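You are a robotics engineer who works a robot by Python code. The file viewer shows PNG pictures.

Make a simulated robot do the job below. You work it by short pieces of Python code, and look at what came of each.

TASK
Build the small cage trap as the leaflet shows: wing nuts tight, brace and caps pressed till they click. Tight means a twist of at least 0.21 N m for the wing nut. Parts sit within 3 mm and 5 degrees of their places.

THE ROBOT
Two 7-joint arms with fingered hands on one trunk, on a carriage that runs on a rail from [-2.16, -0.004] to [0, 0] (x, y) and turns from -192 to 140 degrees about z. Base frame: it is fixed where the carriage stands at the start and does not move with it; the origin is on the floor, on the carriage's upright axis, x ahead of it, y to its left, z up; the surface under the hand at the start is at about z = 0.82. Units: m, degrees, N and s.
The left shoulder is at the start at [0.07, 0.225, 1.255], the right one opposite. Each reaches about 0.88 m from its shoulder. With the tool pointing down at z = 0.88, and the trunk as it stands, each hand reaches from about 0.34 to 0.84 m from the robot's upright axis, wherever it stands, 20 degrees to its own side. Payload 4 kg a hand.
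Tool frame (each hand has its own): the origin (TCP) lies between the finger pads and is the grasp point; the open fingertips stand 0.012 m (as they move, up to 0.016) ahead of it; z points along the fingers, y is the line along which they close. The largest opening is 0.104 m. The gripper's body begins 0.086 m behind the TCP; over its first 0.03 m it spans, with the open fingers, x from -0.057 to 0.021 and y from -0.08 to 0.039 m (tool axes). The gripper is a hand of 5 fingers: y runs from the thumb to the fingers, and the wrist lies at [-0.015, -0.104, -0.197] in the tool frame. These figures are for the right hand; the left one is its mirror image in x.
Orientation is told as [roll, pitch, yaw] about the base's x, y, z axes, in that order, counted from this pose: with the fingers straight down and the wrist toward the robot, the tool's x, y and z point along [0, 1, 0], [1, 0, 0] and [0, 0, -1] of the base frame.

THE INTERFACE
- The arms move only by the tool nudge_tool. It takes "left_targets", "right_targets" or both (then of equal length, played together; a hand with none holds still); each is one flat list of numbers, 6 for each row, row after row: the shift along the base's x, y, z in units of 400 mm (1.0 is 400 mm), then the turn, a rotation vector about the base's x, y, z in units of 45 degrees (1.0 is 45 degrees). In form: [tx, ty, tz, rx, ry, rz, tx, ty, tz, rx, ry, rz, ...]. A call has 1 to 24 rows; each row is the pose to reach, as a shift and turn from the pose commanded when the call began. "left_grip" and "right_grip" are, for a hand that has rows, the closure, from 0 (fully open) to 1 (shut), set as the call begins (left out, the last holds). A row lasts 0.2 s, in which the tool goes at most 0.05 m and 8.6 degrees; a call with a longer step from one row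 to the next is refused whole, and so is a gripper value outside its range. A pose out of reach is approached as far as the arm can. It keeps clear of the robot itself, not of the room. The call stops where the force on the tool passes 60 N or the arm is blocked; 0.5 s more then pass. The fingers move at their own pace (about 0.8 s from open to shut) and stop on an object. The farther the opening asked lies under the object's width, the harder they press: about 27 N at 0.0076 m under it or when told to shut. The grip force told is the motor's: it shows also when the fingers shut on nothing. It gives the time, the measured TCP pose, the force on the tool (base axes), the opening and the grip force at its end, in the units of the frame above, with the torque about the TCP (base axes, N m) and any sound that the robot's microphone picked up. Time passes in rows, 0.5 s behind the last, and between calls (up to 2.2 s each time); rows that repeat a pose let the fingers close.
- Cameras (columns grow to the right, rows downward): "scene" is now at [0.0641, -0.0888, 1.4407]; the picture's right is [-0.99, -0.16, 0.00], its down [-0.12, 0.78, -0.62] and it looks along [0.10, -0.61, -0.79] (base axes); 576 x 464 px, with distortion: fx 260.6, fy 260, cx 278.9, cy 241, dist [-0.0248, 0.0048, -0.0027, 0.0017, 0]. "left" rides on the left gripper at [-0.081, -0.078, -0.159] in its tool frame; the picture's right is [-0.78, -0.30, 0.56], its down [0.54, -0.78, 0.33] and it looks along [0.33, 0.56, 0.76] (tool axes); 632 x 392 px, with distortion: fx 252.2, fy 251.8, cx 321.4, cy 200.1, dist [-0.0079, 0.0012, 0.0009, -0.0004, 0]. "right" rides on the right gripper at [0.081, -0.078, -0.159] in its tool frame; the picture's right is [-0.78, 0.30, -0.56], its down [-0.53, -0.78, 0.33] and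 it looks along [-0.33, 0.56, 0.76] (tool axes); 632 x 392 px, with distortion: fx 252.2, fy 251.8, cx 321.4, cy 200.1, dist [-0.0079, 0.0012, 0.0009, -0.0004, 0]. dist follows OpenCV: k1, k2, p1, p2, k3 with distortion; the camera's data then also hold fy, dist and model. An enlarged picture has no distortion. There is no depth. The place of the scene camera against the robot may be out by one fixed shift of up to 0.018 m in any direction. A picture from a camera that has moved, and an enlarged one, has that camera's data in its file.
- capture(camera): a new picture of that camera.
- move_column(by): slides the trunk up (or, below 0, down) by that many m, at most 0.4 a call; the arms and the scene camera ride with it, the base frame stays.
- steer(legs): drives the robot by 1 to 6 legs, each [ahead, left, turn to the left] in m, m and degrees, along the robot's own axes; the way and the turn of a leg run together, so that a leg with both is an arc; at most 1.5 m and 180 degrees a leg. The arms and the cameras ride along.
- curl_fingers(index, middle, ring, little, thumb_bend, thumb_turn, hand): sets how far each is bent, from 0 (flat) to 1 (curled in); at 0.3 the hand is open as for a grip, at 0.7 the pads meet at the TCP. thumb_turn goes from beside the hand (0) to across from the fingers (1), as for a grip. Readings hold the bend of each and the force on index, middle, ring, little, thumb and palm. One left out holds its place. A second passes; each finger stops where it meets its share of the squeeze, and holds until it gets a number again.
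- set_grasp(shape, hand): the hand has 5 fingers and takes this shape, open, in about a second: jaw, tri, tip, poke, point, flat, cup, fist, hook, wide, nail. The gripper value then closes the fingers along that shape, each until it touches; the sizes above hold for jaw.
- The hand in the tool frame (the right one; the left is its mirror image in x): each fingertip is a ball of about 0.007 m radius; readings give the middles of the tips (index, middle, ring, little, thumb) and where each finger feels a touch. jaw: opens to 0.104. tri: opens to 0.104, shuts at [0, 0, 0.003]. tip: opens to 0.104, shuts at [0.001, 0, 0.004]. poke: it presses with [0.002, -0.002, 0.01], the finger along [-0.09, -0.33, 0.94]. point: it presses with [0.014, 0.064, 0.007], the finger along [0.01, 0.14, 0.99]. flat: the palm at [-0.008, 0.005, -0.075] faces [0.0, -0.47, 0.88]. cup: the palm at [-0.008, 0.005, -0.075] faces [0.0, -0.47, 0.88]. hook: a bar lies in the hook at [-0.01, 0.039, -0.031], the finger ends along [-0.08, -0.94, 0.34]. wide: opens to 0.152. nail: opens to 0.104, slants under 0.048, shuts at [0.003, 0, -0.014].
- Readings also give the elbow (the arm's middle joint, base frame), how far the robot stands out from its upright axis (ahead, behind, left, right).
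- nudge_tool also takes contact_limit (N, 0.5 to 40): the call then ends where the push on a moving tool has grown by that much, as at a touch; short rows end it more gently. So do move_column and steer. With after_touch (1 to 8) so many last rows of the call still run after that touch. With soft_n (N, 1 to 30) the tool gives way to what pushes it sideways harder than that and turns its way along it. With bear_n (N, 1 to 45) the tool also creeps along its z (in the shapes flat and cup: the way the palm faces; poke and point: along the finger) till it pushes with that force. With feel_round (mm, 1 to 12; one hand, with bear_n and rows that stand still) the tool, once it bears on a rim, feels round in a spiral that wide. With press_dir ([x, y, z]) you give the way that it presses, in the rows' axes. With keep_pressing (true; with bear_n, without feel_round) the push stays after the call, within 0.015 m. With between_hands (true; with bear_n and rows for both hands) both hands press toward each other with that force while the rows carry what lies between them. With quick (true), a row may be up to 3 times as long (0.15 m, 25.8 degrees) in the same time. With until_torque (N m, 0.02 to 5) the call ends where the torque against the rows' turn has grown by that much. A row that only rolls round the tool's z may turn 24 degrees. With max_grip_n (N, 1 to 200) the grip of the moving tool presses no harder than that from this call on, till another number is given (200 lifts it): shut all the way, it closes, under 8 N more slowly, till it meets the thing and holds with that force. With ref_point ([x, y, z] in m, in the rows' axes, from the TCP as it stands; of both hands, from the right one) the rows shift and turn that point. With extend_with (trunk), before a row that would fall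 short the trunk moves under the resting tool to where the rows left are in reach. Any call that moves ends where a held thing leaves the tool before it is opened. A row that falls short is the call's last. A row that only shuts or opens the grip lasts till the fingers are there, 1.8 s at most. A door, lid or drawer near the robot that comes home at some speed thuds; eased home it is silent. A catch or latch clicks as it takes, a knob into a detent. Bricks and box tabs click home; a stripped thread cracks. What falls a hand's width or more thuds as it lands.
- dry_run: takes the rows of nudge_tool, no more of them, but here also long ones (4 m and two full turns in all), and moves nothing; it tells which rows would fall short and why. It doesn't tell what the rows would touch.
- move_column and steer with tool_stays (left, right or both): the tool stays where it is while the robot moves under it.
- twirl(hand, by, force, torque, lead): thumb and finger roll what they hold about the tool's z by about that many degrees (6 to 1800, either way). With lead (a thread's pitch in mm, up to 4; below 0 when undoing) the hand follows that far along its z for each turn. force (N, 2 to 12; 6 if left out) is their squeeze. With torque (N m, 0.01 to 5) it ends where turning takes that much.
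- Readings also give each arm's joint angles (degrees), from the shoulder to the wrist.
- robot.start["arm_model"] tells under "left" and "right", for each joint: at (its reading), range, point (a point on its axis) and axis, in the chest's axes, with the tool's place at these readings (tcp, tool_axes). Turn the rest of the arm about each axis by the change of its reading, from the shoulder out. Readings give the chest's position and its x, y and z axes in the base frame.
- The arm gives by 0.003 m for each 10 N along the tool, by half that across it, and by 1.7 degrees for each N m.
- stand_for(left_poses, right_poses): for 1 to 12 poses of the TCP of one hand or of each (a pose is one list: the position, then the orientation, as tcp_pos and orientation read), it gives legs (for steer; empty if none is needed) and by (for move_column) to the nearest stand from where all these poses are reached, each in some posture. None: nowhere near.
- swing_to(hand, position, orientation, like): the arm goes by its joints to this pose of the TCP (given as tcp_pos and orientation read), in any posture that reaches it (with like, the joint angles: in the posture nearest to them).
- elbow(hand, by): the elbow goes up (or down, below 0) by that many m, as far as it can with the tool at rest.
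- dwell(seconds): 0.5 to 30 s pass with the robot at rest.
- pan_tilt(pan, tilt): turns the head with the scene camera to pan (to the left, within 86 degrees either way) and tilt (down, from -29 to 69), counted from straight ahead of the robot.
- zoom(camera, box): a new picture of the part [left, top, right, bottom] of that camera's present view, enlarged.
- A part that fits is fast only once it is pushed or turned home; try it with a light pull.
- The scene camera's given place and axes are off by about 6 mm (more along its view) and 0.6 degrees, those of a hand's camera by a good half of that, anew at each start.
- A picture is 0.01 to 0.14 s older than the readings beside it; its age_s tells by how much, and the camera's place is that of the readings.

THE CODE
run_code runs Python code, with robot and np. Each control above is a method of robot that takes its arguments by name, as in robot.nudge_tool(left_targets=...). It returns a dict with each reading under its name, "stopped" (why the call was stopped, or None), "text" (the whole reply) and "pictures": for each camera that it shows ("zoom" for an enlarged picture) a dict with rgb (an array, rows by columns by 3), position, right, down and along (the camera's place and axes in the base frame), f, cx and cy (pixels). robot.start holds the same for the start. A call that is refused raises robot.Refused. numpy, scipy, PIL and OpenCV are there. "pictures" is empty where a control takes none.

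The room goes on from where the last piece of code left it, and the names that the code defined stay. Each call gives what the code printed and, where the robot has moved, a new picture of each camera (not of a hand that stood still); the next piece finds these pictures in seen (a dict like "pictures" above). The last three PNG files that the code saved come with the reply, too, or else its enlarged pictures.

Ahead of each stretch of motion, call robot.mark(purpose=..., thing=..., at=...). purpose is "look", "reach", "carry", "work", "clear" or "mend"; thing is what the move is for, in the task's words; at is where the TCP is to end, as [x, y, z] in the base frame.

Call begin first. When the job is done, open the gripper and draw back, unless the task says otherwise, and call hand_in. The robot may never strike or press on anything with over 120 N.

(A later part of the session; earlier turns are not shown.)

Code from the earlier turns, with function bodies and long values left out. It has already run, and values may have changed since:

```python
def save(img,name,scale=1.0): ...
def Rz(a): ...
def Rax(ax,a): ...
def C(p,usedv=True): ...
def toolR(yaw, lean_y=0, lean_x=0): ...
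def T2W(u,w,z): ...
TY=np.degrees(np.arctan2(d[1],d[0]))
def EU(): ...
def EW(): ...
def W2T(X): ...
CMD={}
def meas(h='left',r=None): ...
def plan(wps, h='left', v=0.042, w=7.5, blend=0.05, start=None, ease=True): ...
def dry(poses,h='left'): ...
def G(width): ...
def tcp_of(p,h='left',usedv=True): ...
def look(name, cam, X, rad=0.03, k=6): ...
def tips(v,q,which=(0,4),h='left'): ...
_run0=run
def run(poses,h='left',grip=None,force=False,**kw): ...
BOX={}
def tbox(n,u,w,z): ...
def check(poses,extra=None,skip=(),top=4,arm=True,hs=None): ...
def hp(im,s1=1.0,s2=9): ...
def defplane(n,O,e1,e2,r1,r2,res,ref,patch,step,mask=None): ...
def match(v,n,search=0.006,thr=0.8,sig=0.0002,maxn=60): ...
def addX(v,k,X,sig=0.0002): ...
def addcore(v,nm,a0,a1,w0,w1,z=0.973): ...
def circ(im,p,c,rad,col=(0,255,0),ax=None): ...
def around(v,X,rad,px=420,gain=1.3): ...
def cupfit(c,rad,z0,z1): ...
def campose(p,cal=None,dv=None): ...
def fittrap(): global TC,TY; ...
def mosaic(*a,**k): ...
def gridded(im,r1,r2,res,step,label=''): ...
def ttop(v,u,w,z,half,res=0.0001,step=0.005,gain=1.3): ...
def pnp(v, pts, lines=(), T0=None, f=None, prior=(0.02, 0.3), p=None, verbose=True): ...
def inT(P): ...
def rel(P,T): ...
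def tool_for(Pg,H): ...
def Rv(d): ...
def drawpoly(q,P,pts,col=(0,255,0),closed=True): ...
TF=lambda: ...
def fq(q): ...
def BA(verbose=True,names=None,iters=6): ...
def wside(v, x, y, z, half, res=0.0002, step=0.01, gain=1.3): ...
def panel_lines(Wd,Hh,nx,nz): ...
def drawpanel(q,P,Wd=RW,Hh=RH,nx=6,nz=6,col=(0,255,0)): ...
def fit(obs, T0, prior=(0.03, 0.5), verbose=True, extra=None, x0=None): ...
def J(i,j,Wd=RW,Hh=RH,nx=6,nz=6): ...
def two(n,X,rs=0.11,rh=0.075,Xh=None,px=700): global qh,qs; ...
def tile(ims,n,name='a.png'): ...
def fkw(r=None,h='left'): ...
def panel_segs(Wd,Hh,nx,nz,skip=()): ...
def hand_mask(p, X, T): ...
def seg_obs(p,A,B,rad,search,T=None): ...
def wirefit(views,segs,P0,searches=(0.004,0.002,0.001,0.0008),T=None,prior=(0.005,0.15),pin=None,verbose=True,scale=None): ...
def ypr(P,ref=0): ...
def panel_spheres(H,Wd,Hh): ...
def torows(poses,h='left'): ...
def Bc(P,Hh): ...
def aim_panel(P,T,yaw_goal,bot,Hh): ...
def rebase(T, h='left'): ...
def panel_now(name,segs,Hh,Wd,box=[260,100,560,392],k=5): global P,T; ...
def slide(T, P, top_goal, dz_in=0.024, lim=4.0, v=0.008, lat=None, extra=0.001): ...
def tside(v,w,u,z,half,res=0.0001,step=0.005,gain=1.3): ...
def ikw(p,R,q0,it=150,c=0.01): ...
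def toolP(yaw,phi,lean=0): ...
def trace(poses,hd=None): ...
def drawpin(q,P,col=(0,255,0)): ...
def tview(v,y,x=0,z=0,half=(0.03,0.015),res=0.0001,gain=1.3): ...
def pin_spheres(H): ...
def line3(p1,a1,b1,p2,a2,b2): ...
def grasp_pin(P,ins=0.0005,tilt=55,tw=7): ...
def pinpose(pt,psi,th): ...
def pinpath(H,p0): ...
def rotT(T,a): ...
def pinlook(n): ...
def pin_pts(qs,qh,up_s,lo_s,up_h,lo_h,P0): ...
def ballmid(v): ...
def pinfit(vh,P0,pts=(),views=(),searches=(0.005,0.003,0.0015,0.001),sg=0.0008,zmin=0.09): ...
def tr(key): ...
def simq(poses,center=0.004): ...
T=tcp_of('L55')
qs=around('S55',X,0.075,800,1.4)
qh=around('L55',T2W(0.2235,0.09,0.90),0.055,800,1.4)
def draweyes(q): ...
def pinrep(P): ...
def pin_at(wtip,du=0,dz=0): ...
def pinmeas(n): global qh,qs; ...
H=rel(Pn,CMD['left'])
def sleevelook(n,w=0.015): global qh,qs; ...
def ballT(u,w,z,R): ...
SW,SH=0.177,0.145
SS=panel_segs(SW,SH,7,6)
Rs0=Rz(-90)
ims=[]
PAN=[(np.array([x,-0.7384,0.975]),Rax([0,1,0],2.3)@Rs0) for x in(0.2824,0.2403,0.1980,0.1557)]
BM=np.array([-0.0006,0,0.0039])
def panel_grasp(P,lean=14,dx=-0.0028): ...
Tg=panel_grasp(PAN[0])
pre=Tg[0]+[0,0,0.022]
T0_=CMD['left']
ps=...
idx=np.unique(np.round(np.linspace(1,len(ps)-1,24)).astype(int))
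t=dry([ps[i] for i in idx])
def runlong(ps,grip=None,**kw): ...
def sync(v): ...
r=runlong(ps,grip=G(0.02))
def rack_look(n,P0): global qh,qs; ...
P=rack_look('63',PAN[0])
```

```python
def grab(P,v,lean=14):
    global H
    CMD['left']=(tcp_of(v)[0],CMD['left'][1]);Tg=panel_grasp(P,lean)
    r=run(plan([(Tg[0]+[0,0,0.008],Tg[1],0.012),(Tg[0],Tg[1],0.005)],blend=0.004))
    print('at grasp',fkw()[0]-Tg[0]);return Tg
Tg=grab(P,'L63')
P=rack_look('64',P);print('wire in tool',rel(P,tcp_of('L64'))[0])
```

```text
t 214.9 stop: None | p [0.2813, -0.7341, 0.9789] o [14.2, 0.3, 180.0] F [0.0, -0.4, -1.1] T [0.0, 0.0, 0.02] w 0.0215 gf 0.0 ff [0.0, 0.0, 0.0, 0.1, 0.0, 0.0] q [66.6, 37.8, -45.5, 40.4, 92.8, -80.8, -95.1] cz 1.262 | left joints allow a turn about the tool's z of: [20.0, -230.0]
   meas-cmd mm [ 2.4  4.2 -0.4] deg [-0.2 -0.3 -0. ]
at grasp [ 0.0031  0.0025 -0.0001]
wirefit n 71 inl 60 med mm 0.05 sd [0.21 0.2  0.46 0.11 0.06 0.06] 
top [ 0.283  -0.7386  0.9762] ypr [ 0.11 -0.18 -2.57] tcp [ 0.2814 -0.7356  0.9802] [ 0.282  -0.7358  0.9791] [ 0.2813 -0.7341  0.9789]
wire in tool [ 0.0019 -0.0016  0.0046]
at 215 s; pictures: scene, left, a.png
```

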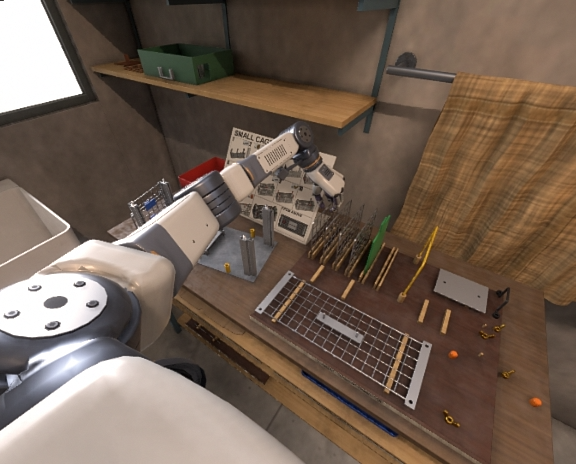

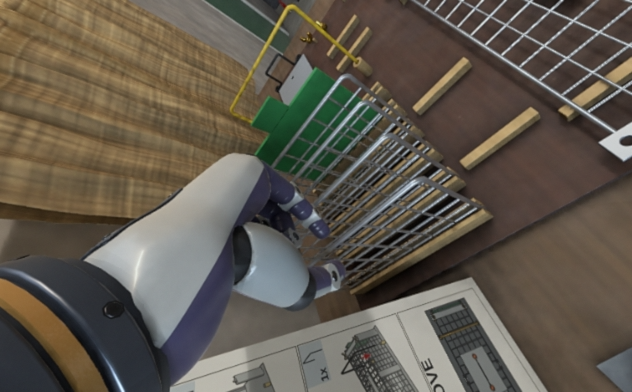

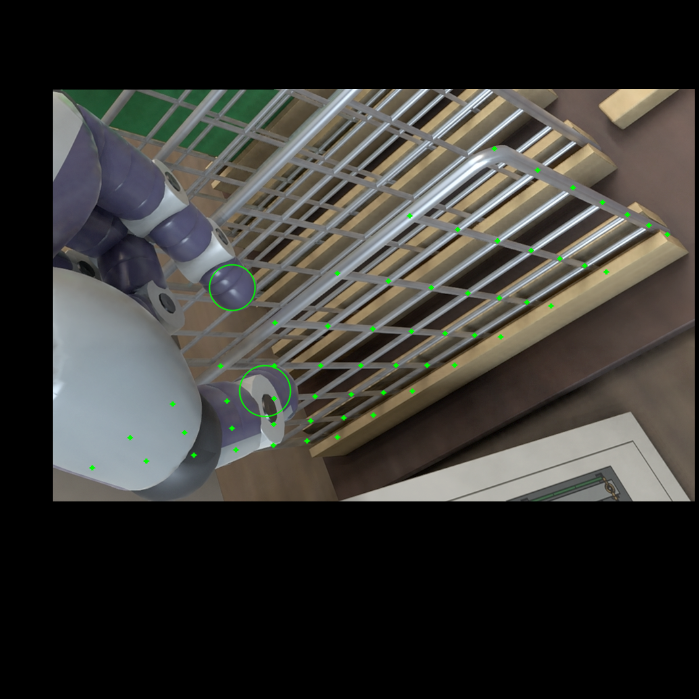

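```python
CMD['left']=(tcp_of('L64')[0],CMD['left'][1])
Tc=(CMD['left'][0]+[-0.0012,-0.002,-0.0004],CMD['left'][1])
r=run([Tc]*4,grip=1,max_grip_n=6);print(r['left_fingertips'])
H=rel((P[0]+[-0.002,0,0],Rax([0,1,0],1.5)@Rs0),Tc)
robot.mark(purpose='carry',thing='side panel',at=[float(x) for x in T2W(0.0975,-0.072,0.974)])
r=run(plan([(Tc[0]+[-0.001,0,0.012],None,0.008),(Tc[0]+[-0.001,0.003,0.04],None,0.015)],blend=0.004));print(r['left_fingertips'])
def held(n,side=None,big=True):
    global T,P,qh
    T0_=CMD['left'];Pn=(T0_[0]+T0_[1]@H[0],T0_[1]@H[1])
    look('L'+n,'left',[Pn[0]+Pn[1]@np.array([s*0.09,0,z]) for s in(1,-1) for z in(0,-0.15)],0.03,4)
    T=tcp_of('L'+n);Pn=(T[0]+T[1]@H[0],T[1]@H[1]);best=None
    for dy in((-9,-5,0,4) if big else (0,)):
      for dp in((-3,0,3) if big else (0,)):
        Q_=(Pn[0],Rz(dy)@Pn[1]@Rax([0,1,0],dp));sc=0;p=C('L'+n)
        for a,b,rad in SS:
            ob=seg_obs(p,Q_[0]+Q_[1]@a,Q_[0]+Q_[1]@b,rad,0.002,T)
            if ob:sc+=min(max(ob[2],0),0.25)
        if best is None or sc>best[0]:best=(sc,Q_)
    P=wirefit(['L'+n],SS,best[1],T=T,searches=(0.004,0.003,0.002,0.001,0.0008))
    print('top',np.round(np.array(W2T(P[0]))*1000,1),'ypr',ypr(P,TY),'in tool',rel(P,T)[0],'corners',[np.round(np.array(W2T(P[0]+P[1]@np.array([s*SW/2,0,-SH])))*1000,1) for s in(1,-1)])
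    qh=around('L'+n,P[0]-[0,0,0.06],0.13,800,1.3);drawpanel(qh,P,SW,SH,7,6);save(qh['rgb'],'a.png')
held('65');print(ypr(P,-90))
```

```text
t 216.1 stop: None | p [0.2794, -0.7365, 0.9784] o [14.2, 0.3, 179.9] F [-0.2, -0.4, -0.2] T [0.0, -0.04, -0.01] w 0.0001 gf 5.7 ff [1.8, 0.0, 0.0, 0.0, 1.7, 0.1] q [67.0, 37.3, -45.6, 39.4, 92.6, -80.8, -95.6] cz 1.262 | left joints allow a turn about the tool's z of: [10.0, -220.0]
   meas-cmd mm [-0.8  1.1 -1.4] deg [-0.2 -0.3 -0.1]
[[-0.0022, 0.0068, 0.0041], [0.009, -0.0035, -0.0468], [0.025, -0.0075, -0.0559], [0.0357, -0.0086, -0.0622], [0.0003, -0.0084, 0.0033]]
t 217.6 stop: None | p [0.2794, -0.7361, 1.0175] o [14.2, 0.3, 180.0] F [-0.1, -1.0, -1.2] T [-0.02, 0.0, 0.02] w 0.0015 gf 6.0 ff [4.5, 0.0, 0.1, 0.0, 4.4, 0.0] q [70.6, 39.6, -48.6, 43.3, 95.0, -82.8, -91.2] cz 1.259 | left joints allow a turn about the tool's z of: [20.0, -230.0]
   meas-cmd mm [ 0.2 -1.5 -2.3] deg [-0.2 -0.3 -0. ]
[[-0.0022, 0.0068, 0.0041], [0.0075, -0.0017, -0.0578], [0.025, -0.0059, -0.0654], [0.0355, -0.0056, -0.0706], [-0.0005, -0.0088, 0.0025]]
wirefit n 68 inl 28 med mm 0.45 sd [0.35 0.27 0.93 0.2  0.11 0.1 ] 
top [-358.4 -140.  1019.9] ypr [-109.15    0.02   -2.56] in tool [-0.0039 -0.0059 -0.0031] corners [array([-393.5, -221.5,  875. ]), array([-335.4,  -54.2,  875.1])]
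[-7.27  0.02 -2.56]
at 218 s; pictures: scene, left, a.png
```

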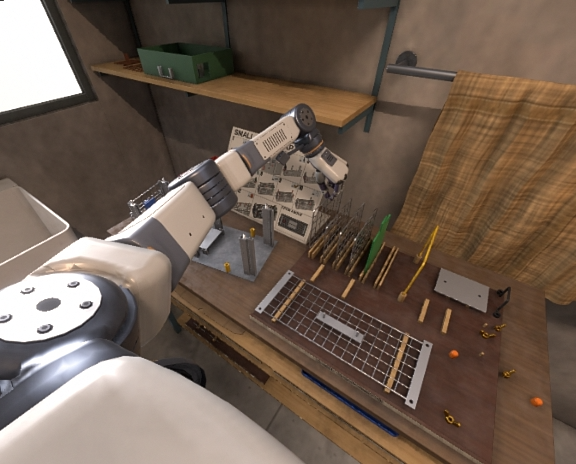

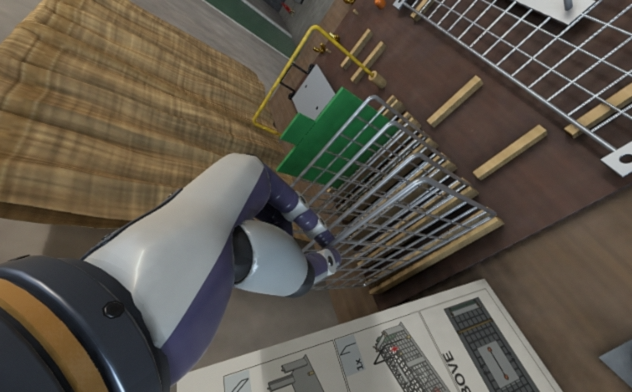

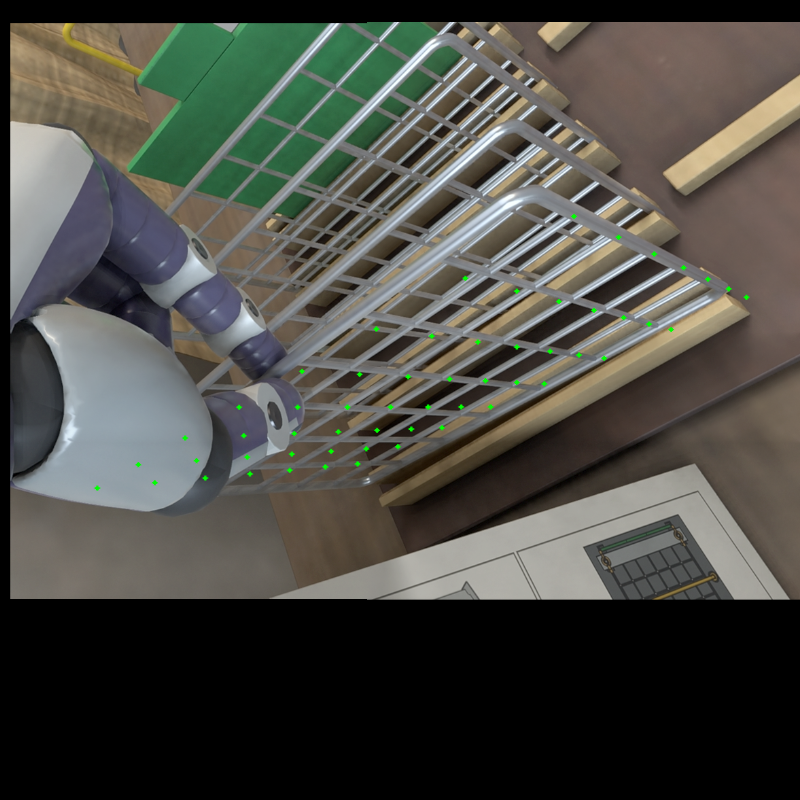

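```python
def hangfit(v,Pn,segs=SS,ry=(-10,5),rp=(-3,3),rr=(-4,4),st=1.5,views=(),xo=None):
    T=tcp_of(v);p=C(v);bm=ballmid(v)
    top=bm+Pn[1][:,0]*((Pn[0]-bm)@Pn[1][:,0] if xo is None else xo)
    vis=[s for s in segs if not hand_mask(p,top+Pn[1]@s[0],T) and not hand_mask(p,top+Pn[1]@s[1],T)]
    y0=ypr(Pn)[0];out=[]
    for dy in np.arange(ry[0],ry[1]+.1,st):
      for dp in np.arange(rp[0],rp[1]+.1,st):
        for dr in np.arange(rr[0],rr[1]+.1,st*1.34):
            R=Rz(y0+dy)@Rax([0,1,0],dp)@Rax([1,0,0],dr);sc=0
            for a,b,rad in vis[::2]:
                ob=seg_obs(p,top+R@a,top+R@b,rad,0.001,None)
                if ob:sc+=min(max(ob[2],0),0.25)
            out.append((sc,dy,dp,dr))
    out.sort(reverse=True);best=None
    for sc,dy,dp,dr in out[:4]:
        R=Rz(y0+dy)@Rax([0,1,0],dp)@Rax([1,0,0],dr)
        P=wirefit([v],segs,(top,R),T=T,searches=(0.002,0.0015,0.001,0.0008),prior=(0.0015,0.1),verbose=False);s=0
        for a,b,rad in vis:
            ob=seg_obs(p,P[0]+P[1]@a,P[0]+P[1]@b,rad,0.0003,None)
            if ob:s+=min(max(ob[2],0),0.25)
        if best is None or s>best[0]:best=(s,P)
    return wirefit([v]+list(views),segs,best[1],T=T,searches=(0.001,0.0008),prior=(0.002,0.1))
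def held(n,**k):
    global T,P,qh
    T0_=CMD['left'];Pn=(T0_[0]+T0_[1]@H[0],T0_[1]@H[1])
    look('L'+n,'left',[Pn[0]+Pn[1]@np.array([s*0.09,0,z]) for s in(1,-1) for z in(0,-0.15)],0.03,4)
    T=tcp_of('L'+n);Pn=(T[0]+T[1]@H[0],T[1]@H[1])
    P=hangfit('L'+n,Pn,**k)
    print('top',np.round(np.array(W2T(P[0]))*1000,1),'ypr',ypr(P,TY),'in tool',rel(P,T)[0],'corners',[np.round(np.array(W2T(P[0]+P[1]@np.array([s*SW/2,0,-SH])))*1000,1) for s in(1,-1)])
    qh=around('L'+n,P[0]-[0,0,0.06],0.13,800,1.3);drawpanel(qh,P,SW,SH,7,6);save(qh['rgb'][:640],'a.png')
import time;t0=time.time();held('65');print(ypr(P,-90),time.time()-t0)
```

```text
wirefit n 74 inl 64 med mm 0.01 sd [0.18 0.16 0.39 0.09 0.07 0.07] 
top [-365.4 -144.2 1014.9] ypr [-104.5     0.86   -0.05] in tool [0.0002 0.0001 0.003 ] corners [array([-387.1, -227.7,  868.6]), array([-342.8,  -56.4,  871.3])]
[-2.61  0.86 -0.05] 12.172781229019165
at 218 s; pictures: a.png
```

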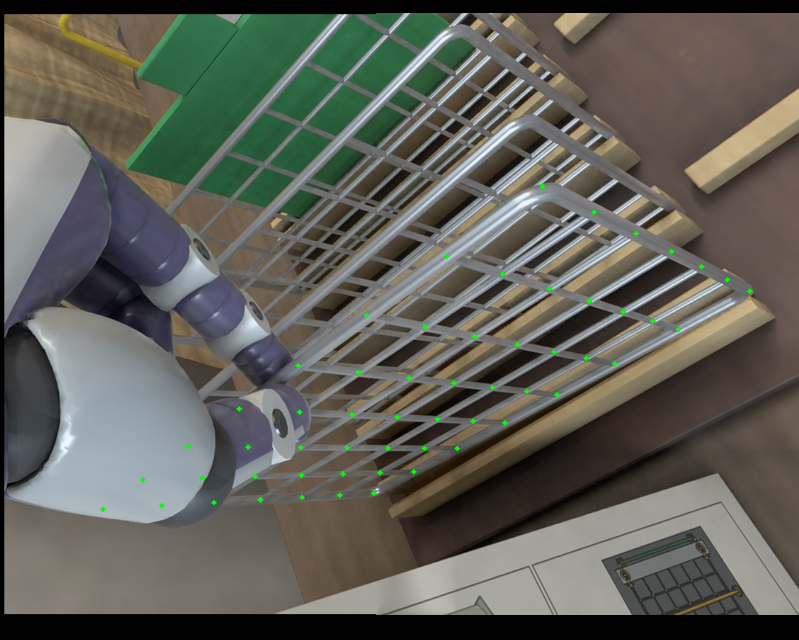

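```python
def ppose(top,yaw):return np.array(top,float),Rz(yaw)
def to_hover(uc,wc,x0):
    global H
    H=rel(P,T);CMD['left']=(T[0],CMD['left'][1])
    key=[((x0+0.005,-0.69,1.09),-88),((max(x0+0.1,0.36),-0.61,1.15),-55),(T2W(uc-0.06,wc+0.01,1.16),TY-8),(T2W(uc,wc,1.142),TY)]
    if x0<0.27:key=[((x0,-0.73,1.10),-91),((x0+0.02,-0.68,1.145),-88)]+key[1:]
    ps=plan([tool_for(ppose(*k),H) for k in key],v=0.036,w=6.5)
    return ps
del BOX['pan0']
ps=to_hover(0.0975,-0.072,0.28);check(ps,extra=panel_spheres(H,SW,SH),top=6)
r=runlong(ps);print(r['left_fingertips'])
held('66',ry=(-6,6))
```

```text
clear mm: [(2.1, 'leaflet', 'part', 3), (5.4, 'studRF', 'part', 19), (13.7, 'studFF', 'part', 8), (20.0, 'postMF', 'part', 19), (20.0, 'postRF', 'part', 19), (25.5, 'postFF', 'part', 7)] | rows 20 ik err 0.0000 q_end [ 65.  83. -43.  61.  66. -69.  -8.]
t 222.1 stop: None | p [0.7163, -0.5722, 1.1438] o [14.9, 0.5, -75.3] F [0.4, -0.6, -1.3] T [0.01, -0.01, -0.05] w 0.0015 gf 5.8 ff [4.3, 0.0, 0.0, 0.1, 4.3, 0.0] q [60.4, 82.8, -38.6, 61.1, 65.4, -69.6, -8.3] cz 1.2625 | left joints allow a turn about the tool's z of: [40.0, -110.0]
   meas-cmd mm [-0.6 -0.9 -1.1] deg [0.27 0.25 0.13]
[[-0.0022, 0.0068, 0.0041], [0.0075, -0.0017, -0.0578], [0.0251, -0.0036, -0.0665], [0.0364, -0.0061, -0.0712], [-0.0005, -0.0088, 0.0025]]
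wirefit n 74 inl 68 med mm 0.07 sd [0.24 0.15 0.43 0.05 0.1  0.05] 
top [  96.7  -71.9 1140.7] ypr [-0.12  0.99 -0.82] in tool [ 0.0004 -0.      0.003 ] corners [array([182.7, -74.1, 994.2]), array([  5.7, -73.8, 997.3])]
at 222 s; pictures: scene, left, a.png
```

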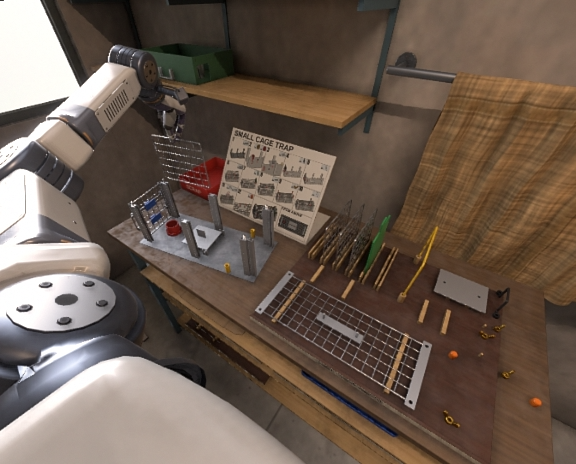

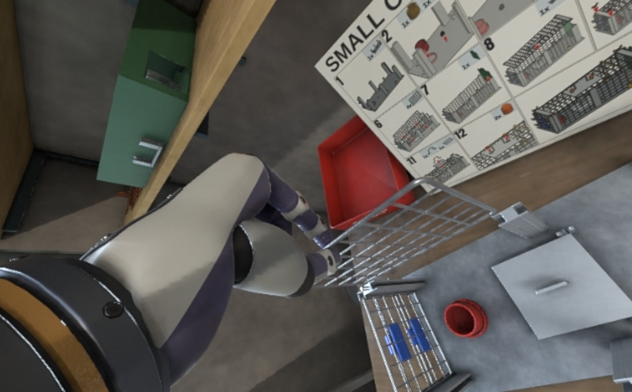

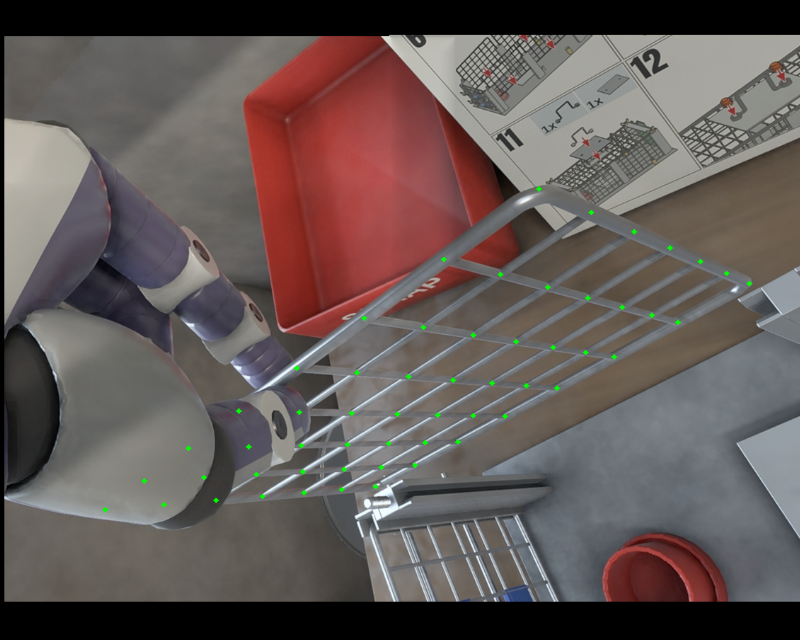

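```python
def postviews(v,us,wc,z=0.973,half=0.018,res=0.00008,P=None):
    ims=[]
    for u in us:
        im=ttop(v,u,wc,z,half,res);ims.append(im)
    return ims
look('L66w','left',[T2W(0.2,-0.072,0.98),T2W(-0.02,-0.072,0.97),T2W(0.1,0.05,0.82)],0.03,6)
match('L66w','pl');match('L66w','lf')
tile(postviews('L66w',(0.19,0.003),-0.072),2,'a.png')
```

```text
L66w pl no match
L66w lf no match
at 222 s; pictures: a.png
```

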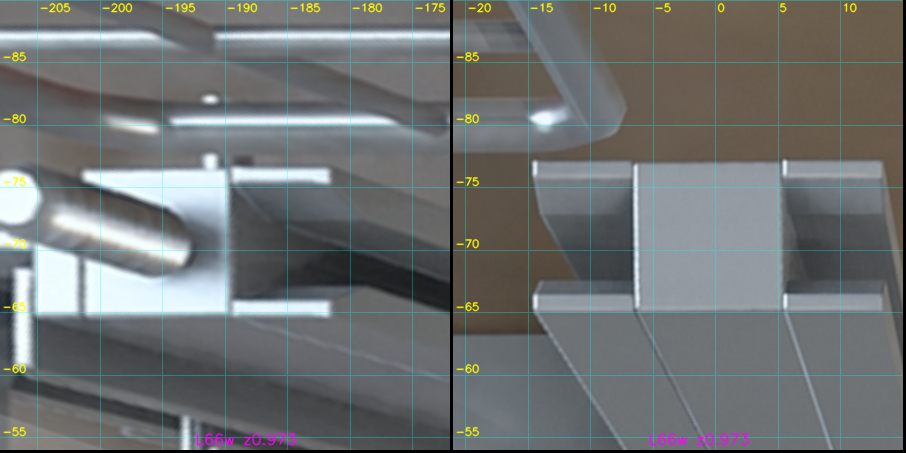

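```python
def to_mouth(ug,wg,zb=0.9775):
    global H
    H=rel(P,T);CMD['left']=(T[0],CMD['left'][1]);y,p_,r_=ypr(P,TY)
    Rg=Rz(TY)@Rax([1,0,0],r_);bot=T2W(ug,wg,zb)
    Tg=tool_for((bot-Rg@np.array([0,0,-SH]),Rg),H)
    return run(plan([(Tg[0]+[0,0,0.010],Tg[1],0.008),(Tg[0],Tg[1],0.006)],blend=0.004,w=2))
def mouthlook(n,us,wc):
    held(n,ry=(-3,3),rp=(-1.5,1.5),rr=(-2,2))
    look('L%sw'%n,'left',[T2W(us[0],wc,0.98),T2W(us[1],wc,0.97)],0.025,6)
    tile(postviews('L%sw'%n,us,wc),2,'a.png')
r=to_mouth(0.0981,-0.071)
mouthlook('67',(0.185,0.008),-0.072)
```

```text
t 223.5 stop: None | p [0.7182, -0.5671, 1.1258] o [16.0, 0.4, -75.3] F [-0.1, 0.2, -1.2] T [-0.01, 0.02, -0.02] w 0.0015 gf 5.8 ff [4.5, 0.0, 0.1, 0.1, 4.3, 0.0] q [56.2, 85.3, -40.4, 63.5, 67.7, -65.4, -6.1] cz 1.2625 | left joints allow a turn about the tool's z of: [40.0, -120.0]
   meas-cmd mm [1.6 1.3 0.5] deg [ 0.01 -0.06 -0.15]
wirefit n 74 inl 67 med mm 0.08 sd [0.21 0.14 0.4  0.05 0.09 0.05] 
top [  99.8  -67.8 1123.8] ypr [ 0.53  0.35 -0.13] in tool [ 0.0003 -0.      0.0032] corners [array([187.4, -67.3, 978.3]), array([ 10.4, -69. , 979.4])]
at 223 s; pictures: scene, left, a.png
```

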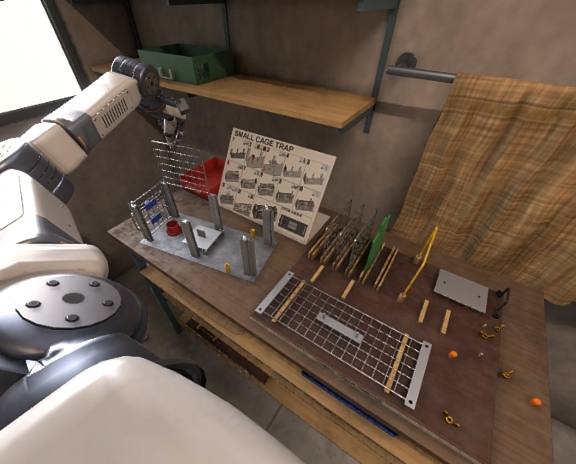

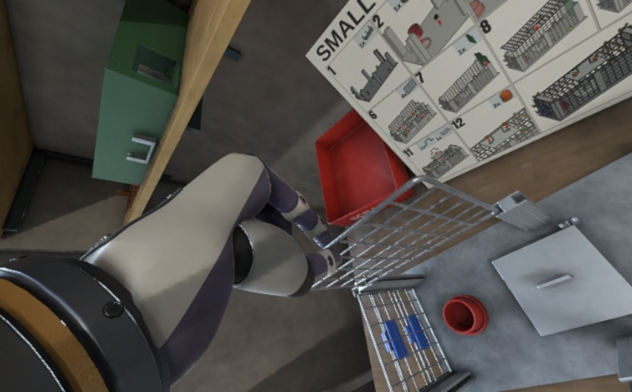

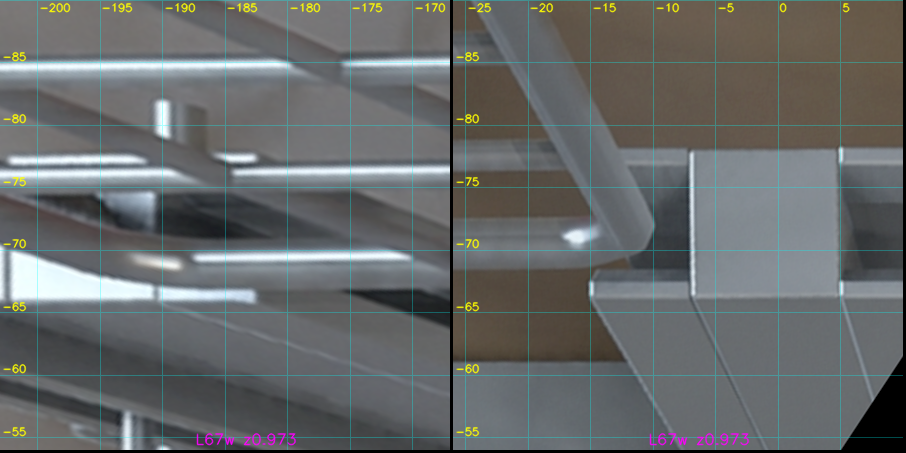

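```python
def enter(du,dw,dyaw,dz=0.017):
    global H
    H=rel(P,T);CMD['left']=(T[0],CMD['left'][1]);R=Rz(dyaw)@CMD['left'][1];a=T[0]+du*EU()+dw*EW()
    return run([(a,R),(a-[0,0,0.001],R)]+plan([(a-[0,0,dz],R,0.005)],start=(a-[0,0,0.001],R),ease=False),contact_limit=4)
r=enter(0,-0.0036,-0.5);print(r['left_fingertips'])
mouthlook('68',(0.185,0.008),-0.072)
```

```text
t 225.2 stop: None | p [0.7202, -0.5706, 1.1097] o [16.1, 0.5, -75.3] F [-0.3, 0.1, -1.5] T [0.02, 0.04, 0.01] w 0.0015 gf 6.2 ff [2.7, 0.0, 0.1, 0.1, 2.5, 0.0] q [54.2, 84.9, -41.1, 62.9, 68.2, -62.9, -5.5] cz 1.2625 | left joints allow a turn about the tool's z of: [40.0, -110.0]
   meas-cmd mm [ 1.4 -0.2 -0.1] deg [ 0.14 -0.13  0.35]
[[-0.0024, 0.0034, 0.0033], [0.0087, -0.0019, -0.0593], [0.0251, -0.0036, -0.0665], [0.0364, -0.0061, -0.0712], [-0.0012, -0.0035, 0.0015]]
wirefit n 70 inl 67 med mm 0.08 sd [0.21 0.14 0.38 0.05 0.09 0.06] 
top [  97.8  -74.2 1115. ] ypr [-0.45 -1.01  0.45] in tool [ 0.0007  0.0007 -0.0053] corners [array([188.9, -73.8, 971.6]), array([ 11.9, -72.4, 968.4])]
at 225 s; pictures: scene, left, a.png
```

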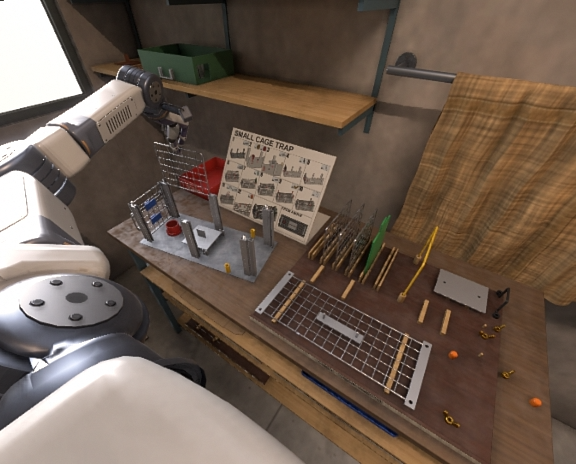

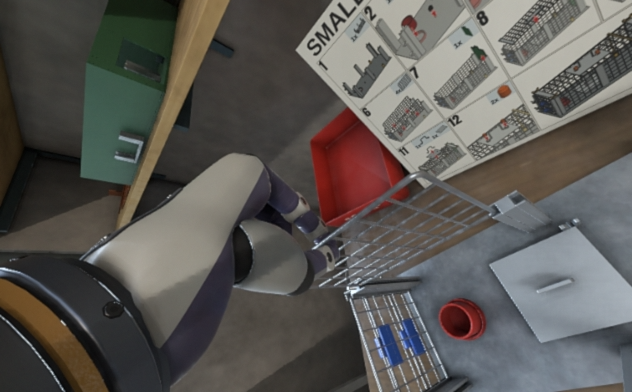

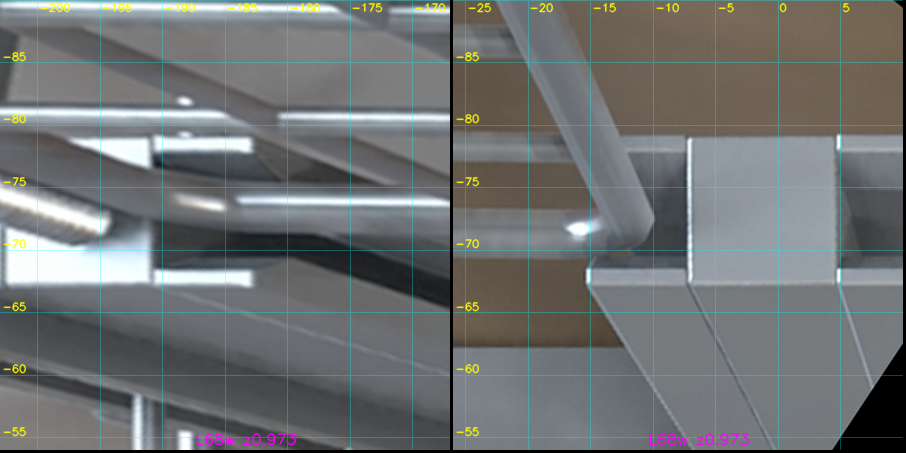

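```python
print(T[0],fkw()[0])
H=rel(P,T);CMD['left']=(T[0],CMD['left'][1]);a=T[0]+0.0008*EU()+0.0008*EW()
r=run(plan([(a-[0,0,0.004],None,0.004),(a-[0,0,0.025],None,0.006)],blend=0.002,ease=False),contact_limit=4);print(r['left_fingertips'])
def held2(n,Pn=None):
    global T,P,qh
    T0_=CMD['left'];Pq=(T0_[0]+T0_[1]@H[0],T0_[1]@H[1])
    look('L'+n,'left',[Pq[0]+Pq[1]@np.array([s*0.09,0,z]) for s in(1,-1) for z in(0,-0.15)],0.03,4)
    T=tcp_of('L'+n);Pq=(T[0]+T[1]@H[0],T[1]@H[1]);p=C('L'+n);best=None
    for dz in (0,0.003,0.006,0.009,0.012):
        try:Pf=wirefit(['L'+n],SS,(Pq[0]+[0,0,dz],Pq[1]),T=T,searches=(0.002,0.0015,0.001,0.0008),prior=(0.003,0.05),verbose=False)
        except Exception:continue
        s=0
        for a,b,rad in SS:
            ob=seg_obs(p,Pf[0]+Pf[1]@a,Pf[0]+Pf[1]@b,rad,0.0003,T)
            if ob:s+=min(max(ob[2],0),0.25)
        if best is None or s>best[0]:best=(s,Pf)
    P=wirefit(['L'+n],SS,best[1],T=T,searches=(0.001,0.0008),prior=(0.003,0.05))
    print('top',np.round(np.array(W2T(P[0]))*1000,1),'ypr',ypr(P,TY),'in tool',rel(P,T)[0],'corners',[np.round(np.array(W2T(P[0]+P[1]@np.array([s*SW/2,0,-SH])))*1000,1) for s in(1,-1)],'dz fk',np.round((fkw()[0]-T[0])*1000,1))
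    qh=around('L'+n,P[0]-[0,0,0.06],0.13,800,1.3);drawpanel(qh,P,SW,SH,7,6);save(qh['rgb'][:640],'a.png')
held2('69')
```

```text
[ 0.7192 -0.5723  1.1097] [ 0.7193 -0.5702  1.1093]
t 226.6 stop: None | p [0.7183, -0.5696, 1.0862] o [16.1, 0.4, -75.4] F [-0.3, 0.1, -1.2] T [0.03, -0.04, 0.01] w 0.0014 gf 6.2 ff [2.8, 0.1, 0.0, 0.1, 2.5, 0.0] q [50.7, 85.9, -42.9, 63.6, 70.3, -58.6, -3.9] cz 1.2625 | left joints allow a turn about the tool's z of: [40.0, -110.0]
   meas-cmd mm [-1.5  1.8  1.5] deg [ 0.04 -0.16  0.25]
[[-0.0024, 0.0034, 0.0033], [0.0087, -0.0019, -0.0593], [0.0251, -0.0036, -0.0665], [0.0364, -0.0061, -0.0712], [-0.0012, -0.0035, 0.0015]]
wirefit n 70 inl 64 med mm 0.08 sd [0.22 0.17 0.43 0.06 0.1  0.06] 
top [  97.   -71.3 1090.8] ypr [-0.28  0.27 -0.05] in tool [ 0.0006  0.0007 -0.0054] corners [array([184.9, -71.8, 945.4]), array([  7.9, -71. , 946.2])] dz fk [1.7 0.5 0.7]
at 227 s; pictures: scene, left, a.png
```

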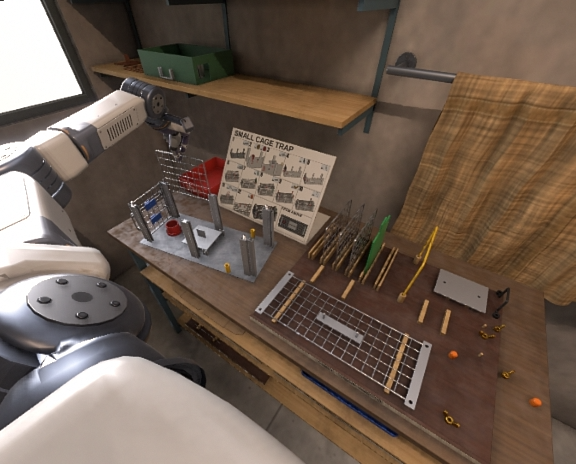

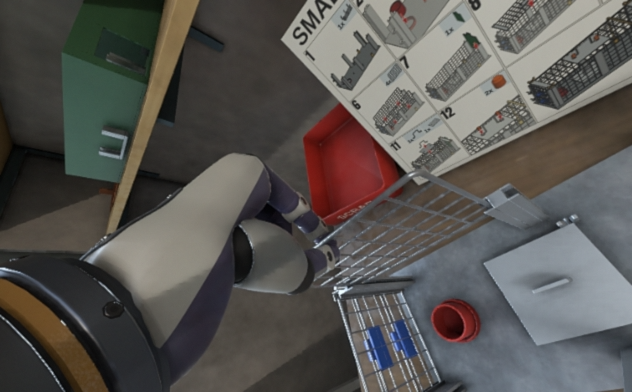

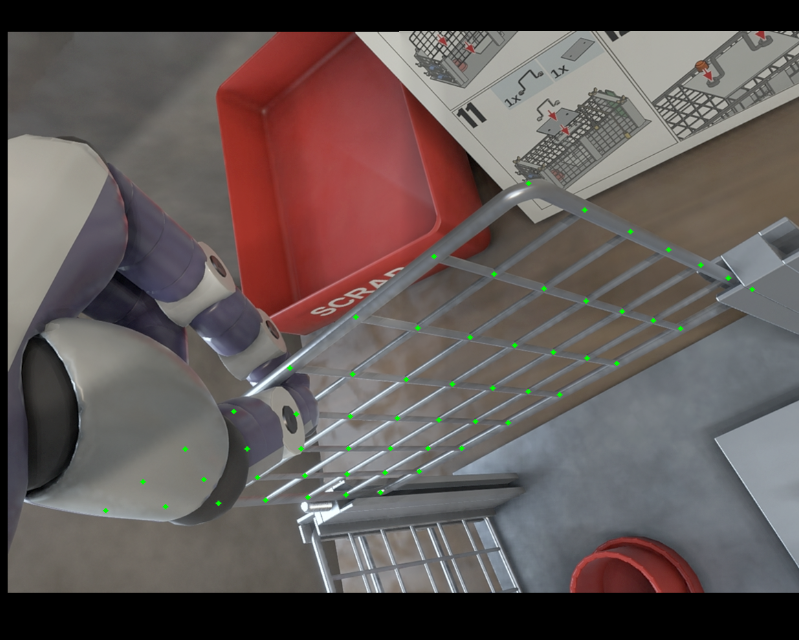

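```python
def seat(uc,wc):
    global H
    H=rel(P,T);CMD['left']=((T[0]+fkw()[0]+meas()[0])/3,CMD['left'][1])
    e=T2W(uc,wc,0.970)-(P[0]-T[0])-[0,0,0.0012]
    r=run(plan([(e+[0,0,0.05],None,0.01),(e+[0,0,0.008],None,0.01),(e,None,0.005)],blend=0.004,ease=False),contact_limit=4);print(r['left_fingertips']);return r
r=seat(0.0975,-0.072);held2('70')
```

```text
t 232.1 stop: None | p [0.719, -0.5689, 0.9629] o [16.1, 0.4, -75.3] F [-0.2, -0.3, -1.2] T [-0.02, 0.0, 0.01] w 0.0 gf 5.9 ff [0.1, 0.0, 0.0, 0.0, 0.1, 0.1] q [38.3, 82.5, -49.1, 59.9, 73.3, -40.9, 0.7] cz 1.2625 | left joints allow a turn about the tool's z of: [40.0, -110.0]
   meas-cmd mm [ 0.5  1.3 -0.5] deg [ 0.04 -0.16  0.35]
[[-0.0022, 0.002, 0.0036], [0.0087, -0.0019, -0.0593], [0.0251, -0.0036, -0.0665], [0.0364, -0.0061, -0.0712], [-0.0012, -0.0035, 0.0015]]
wirefit n 70 inl 56 med mm 0.1 sd [0.38 0.22 0.58 0.07 0.12 0.07] 
top [ 98.6 -71.2 970.7] ypr [-0.27  0.05 -0.03] in tool [ 0.001   0.0006 -0.0072] corners [array([187. , -71.7, 825.6]), array([ 10. , -70.8, 825.7])] dz fk [ 0.  -0.2 -0.6]
at 232 s; pictures: scene, left, a.png
```

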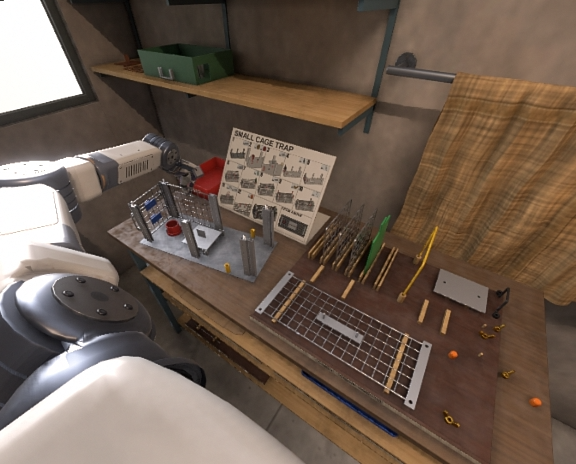

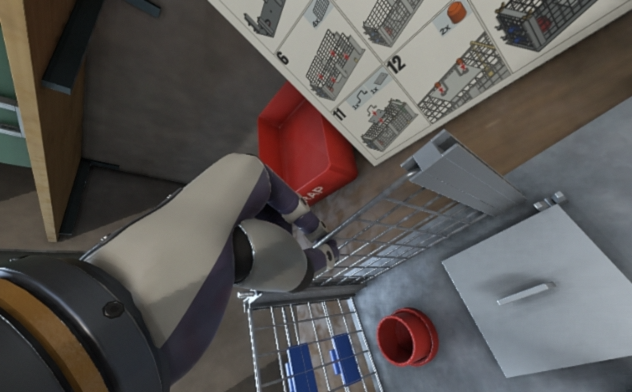

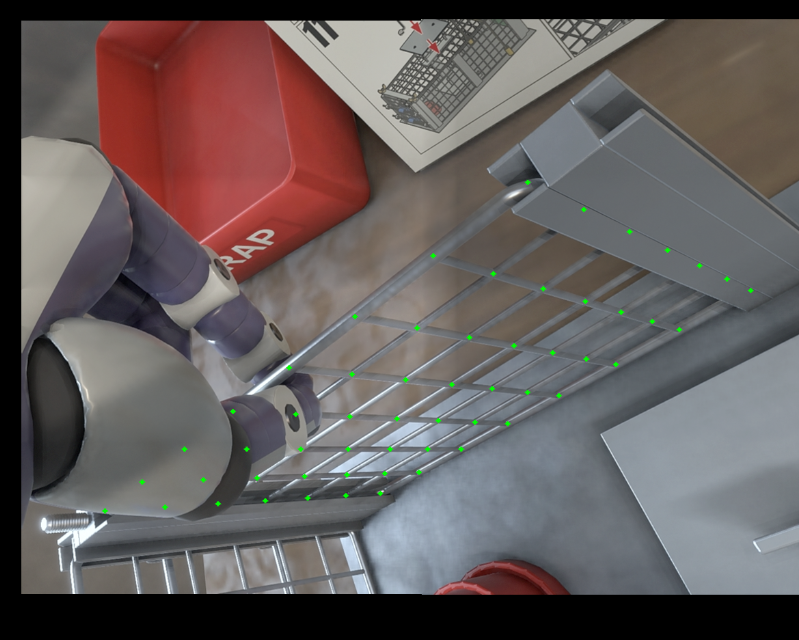

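```python
def mincl(ps,**k):
    import io,contextlib
    b=io.StringIO()
    with contextlib.redirect_stdout(b):check(ps,**k)
    s=b.getvalue();print(s.strip());return float(s.split('[(')[1].split(',')[0])
def next_panel(i,name,uc,wc,lean=14,R=None):
    sync(name);T0_=CMD['left'];Tg=panel_grasp(PAN[i],lean)
    if R is not None:Tg=(Tg[0]+Tg[1]@BM-R@BM,R)
    robot.mark(purpose='clear',thing='side panel',at=[float(x) for x in T0_[0]+[0,0,0.05]])
    x=Tg[0][0]
    ps=plan([(T0_[0]+[0,0,0.045],None,0.02),((T0_[0]+[x,-0.68,0])/2*[1,1,0]+[0,0,1.07],toolR(-125,14)),((x+0.03,-0.70,1.05),toolR(-172,14)),(Tg[0]+[0,0,0.025],Tg[1],0.025),(Tg[0],Tg[1],0.009)],blend=0.03)
    assert mincl(ps[2:],top=5,skip=('pan%d'%i,))>2
    r=runlong([T0_,T0_]+ps[:3],grip=G(0.02)) if False else None
    return T0_,ps,Tg
tbox('side0',(0.006,0.189),(-0.074,-0.070),(0.823,0.972))
T0_,ps,Tg=next_panel(1,'L70',0.0975,-0.072)
r=run([T0_,T0_]+ps[:3],grip=G(0.02))
robot.mark(purpose='reach',thing='side panel',at=[float(x) for x in Tg[0]])
r=runlong(ps[3:])
P=rack_look('71',PAN[1]);print('wire in tool',rel(P,tcp_of('L71'))[0])
```

```text
clear mm: [(12.0, 'pan2', 'idip', 19), (29.0, 'side0', 'itip', 0), (43.1, 'postMF', 'itip', 2), (46.6, 'pan3', 'ipip', 19), (55.1, 'shelf', 'wrist', 19)] | rows 20 ik err 0.0000 q_end [ 66.  36. -48.  44.  93. -78. -90.]
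t 234.4 stop: None | p [0.7054, -0.5729, 1.0114] o [16.0, 0.8, -78.2] F [-0.1, 0.5, 0.4] T [0.01, 0.04, -0.02] w 0.0192 gf 0.0 ff [0.1, 0.1, 0.0, 0.0, 0.0, 0.0] q [41.3, 85.4, -46.4, 64.6, 74.2, -47.2, -2.0] cz 1.2625 | left joints allow a turn about the tool's z of: [50.0, -120.0]
   meas-cmd mm [-0.5 -0.6  0. ] deg [ 0.4  -0.1   0.23]
t 238.4 stop: None | p [0.2358, -0.7378, 0.979] o [13.9, 0.1, -179.9] F [-0.6, 0.0, -0.4] T [0.0, -0.02, -0.02] w 0.0192 gf 0.1 ff [0.0, 0.0, 0.0, 0.1, 0.0, 0.0] q [66.9, 36.1, -49.2, 44.4, 93.8, -77.6, -89.5] cz 1.2615 | left joints allow a turn about the tool's z of: [20.0, -220.0]
   meas-cmd mm [-1.7  0.2  0.7] deg [ 0.1 -0.1  0.1]
wirefit n 74 inl 69 med mm 0.09 sd [0.18 0.19 0.4  0.1  0.06 0.06] 
top [ 0.239  -0.7391  0.9757] ypr [ 0.17 -0.08 -2.65] tcp [ 0.2346 -0.7391  0.9794] [ 0.2375 -0.7378  0.9793] [ 0.2358 -0.7378  0.979 ]
wire in tool [-0.0009 -0.0044  0.0036]
at 238 s; pictures: scene, left, a.png
```

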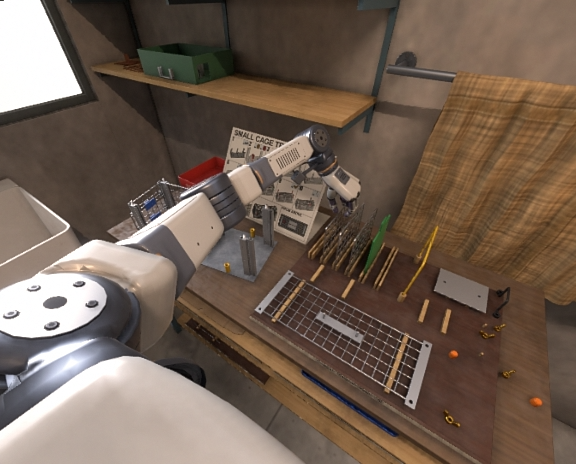

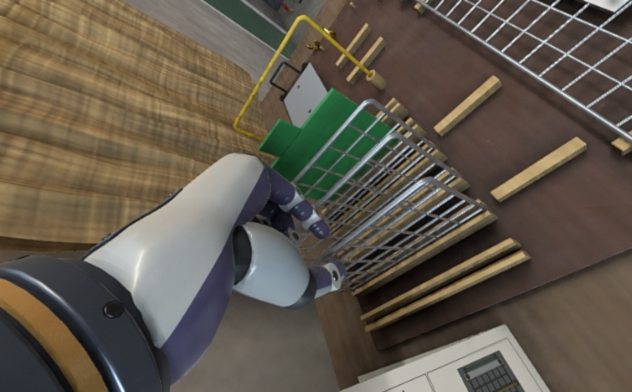

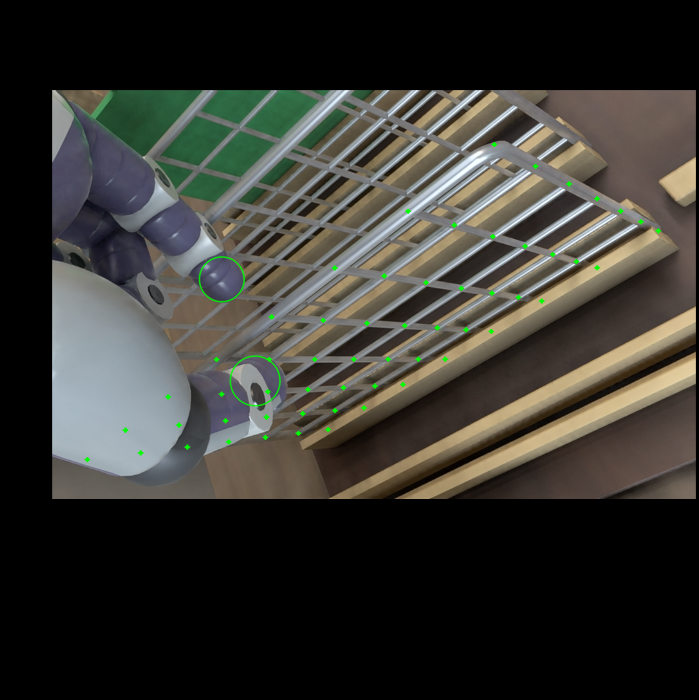

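```python
def pinch_carry(v,i,uc,wc,dy=0,dz=0,dx=0):
    global H,T,P
    T=tcp_of(v);CMD['left']=(T[0],CMD['left'][1]);Tc=(T[0]+[dx,dy,dz],CMD['left'][1])
    BOX.pop('pan%d'%i,None)
    bm=Tc[0]+Tc[1]@BM;Pq=(np.array([bm[0],P[0][1],P[0][2]]),Rz(-92.5));H=rel(Pq,Tc);x0=bm[0]
    key=[((x0,P[0][1],0.99),-92.5,0.008),((x0,P[0][1]+0.003,1.03),-92.5,0.018),((x0+0.01,-0.71,1.11),-91,0.036),((x0+0.05,-0.65,1.15),-80,0.036),((0.40,-0.58,1.16),-40,0.036),(T2W(uc-0.04,wc+0.005,1.16),TY-5,0.036),(T2W(uc,wc,1.142),TY,0.025)]
    if uc<0:key=key[:4]+[(T2W(uc-0.10,wc,1.16),-25,0.036)]+key[-1:]
    ps=plan([(*tool_for(ppose(*k[:2]),H),k[2]) for k in key],w=6.5,start=Tc,blend=0.04)
    assert mincl(ps[3:],extra=panel_spheres(H,SW,SH),top=5)>2
    idx=np.unique(np.round(np.linspace(0,len(ps)-1,24)).astype(int));t=dry([ps[k] for k in idx]);assert t.startswith('every'),t
    r=run([Tc]*5,grip=1,max_grip_n=6);print(r['left_fingertips'])
    f=np.array(r['left_fingertips']);assert np.linalg.norm(f[0]-f[4])>0.012
    robot.mark(purpose='carry',thing='side panel',at=[float(x) for x in T2W(uc,wc,0.974)])
    r=_run0(ps);print(r['left_fingertips']);return r
r=pinch_carry('L71',1,-0.0975,-0.072,dz=-0.0002)
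held('72',ry=(-6,6))
look('L72w','left',[T2W(0.0,-0.072,0.98),T2W(-0.2,-0.072,0.97)],0.025,6);tile(postviews('L72w',(-0.008,-0.185),-0.072),2,'b.png')
```

```text
clear mm: [(5.3, 'studFF', 'part', 20), (20.0, 'postFF', 'part', 20), (20.0, 'postMF', 'part', 20), (26.2, 'side0', 'part', 20), (28.9, 'pan2', 'part', 0)] | rows 21 ik err 0.0000 q_end [ 70.  79. -52.  89.  57. -80.  23.]
t 240.6 stop: None | p [0.235, -0.7379, 0.9777] o [13.9, 0.1, -179.9] F [0.0, 0.0, 0.3] T [0.02, 0.01, 0.02] w 0.0 gf 5.8 ff [5.3, 0.0, 0.0, 0.1, 5.5, 0.0] q [66.8, 36.0, -49.2, 44.3, 93.8, -77.4, -89.6] cz 1.2615 | left joints allow a turn about the tool's z of: [20.0, -220.0]
   meas-cmd mm [ 0.4  1.2 -1.5] deg [ 0.1 -0.1  0.1]
[[-0.0019, 0.0059, 0.0042], [0.0086, -0.0025, -0.057], [0.0248, -0.0069, -0.064], [0.0364, -0.0069, -0.0692], [0.0003, -0.0068, 0.0027]]
t 245.9 stop: None | p [0.53, -0.6123, 1.1443] o [14.1, 0.4, -75.8] F [-0.1, 0.2, -1.1] T [0.01, 0.0, -0.03] w 0.0 gf 5.9 ff [5.4, 0.0, 0.0, 0.0, 5.4, 0.0] q [65.0, 78.4, -47.0, 88.7, 56.6, -80.7, 22.1] cz 1.2631 | left joints allow a turn about the tool's z of: [100.0, -70.0]
   meas-cmd mm [ 3.  -1.  -1.2] deg [ 0.41  0.   -0.18]
[[-0.0018, 0.0059, 0.0047], [0.0084, -0.0023, -0.0598], [0.0252, -0.0046, -0.0655], [0.0373, -0.0048, -0.0698], [-0.0008, -0.0067, 0.0031]]
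wirefit n 70 inl 62 med mm 0.07 sd [0.25 0.17 0.5  0.06 0.11 0.06] 
top [ -94.   -73.8 1143.3] ypr [-5.57  0.31  0.4 ] in tool [-0.0009 -0.      0.0005] corners [array([ -6.6, -81.3, 997.9]), array([-182.8,  -64.2,  998.8])]
at 246 s; pictures: scene, left, a.png, b.png
```

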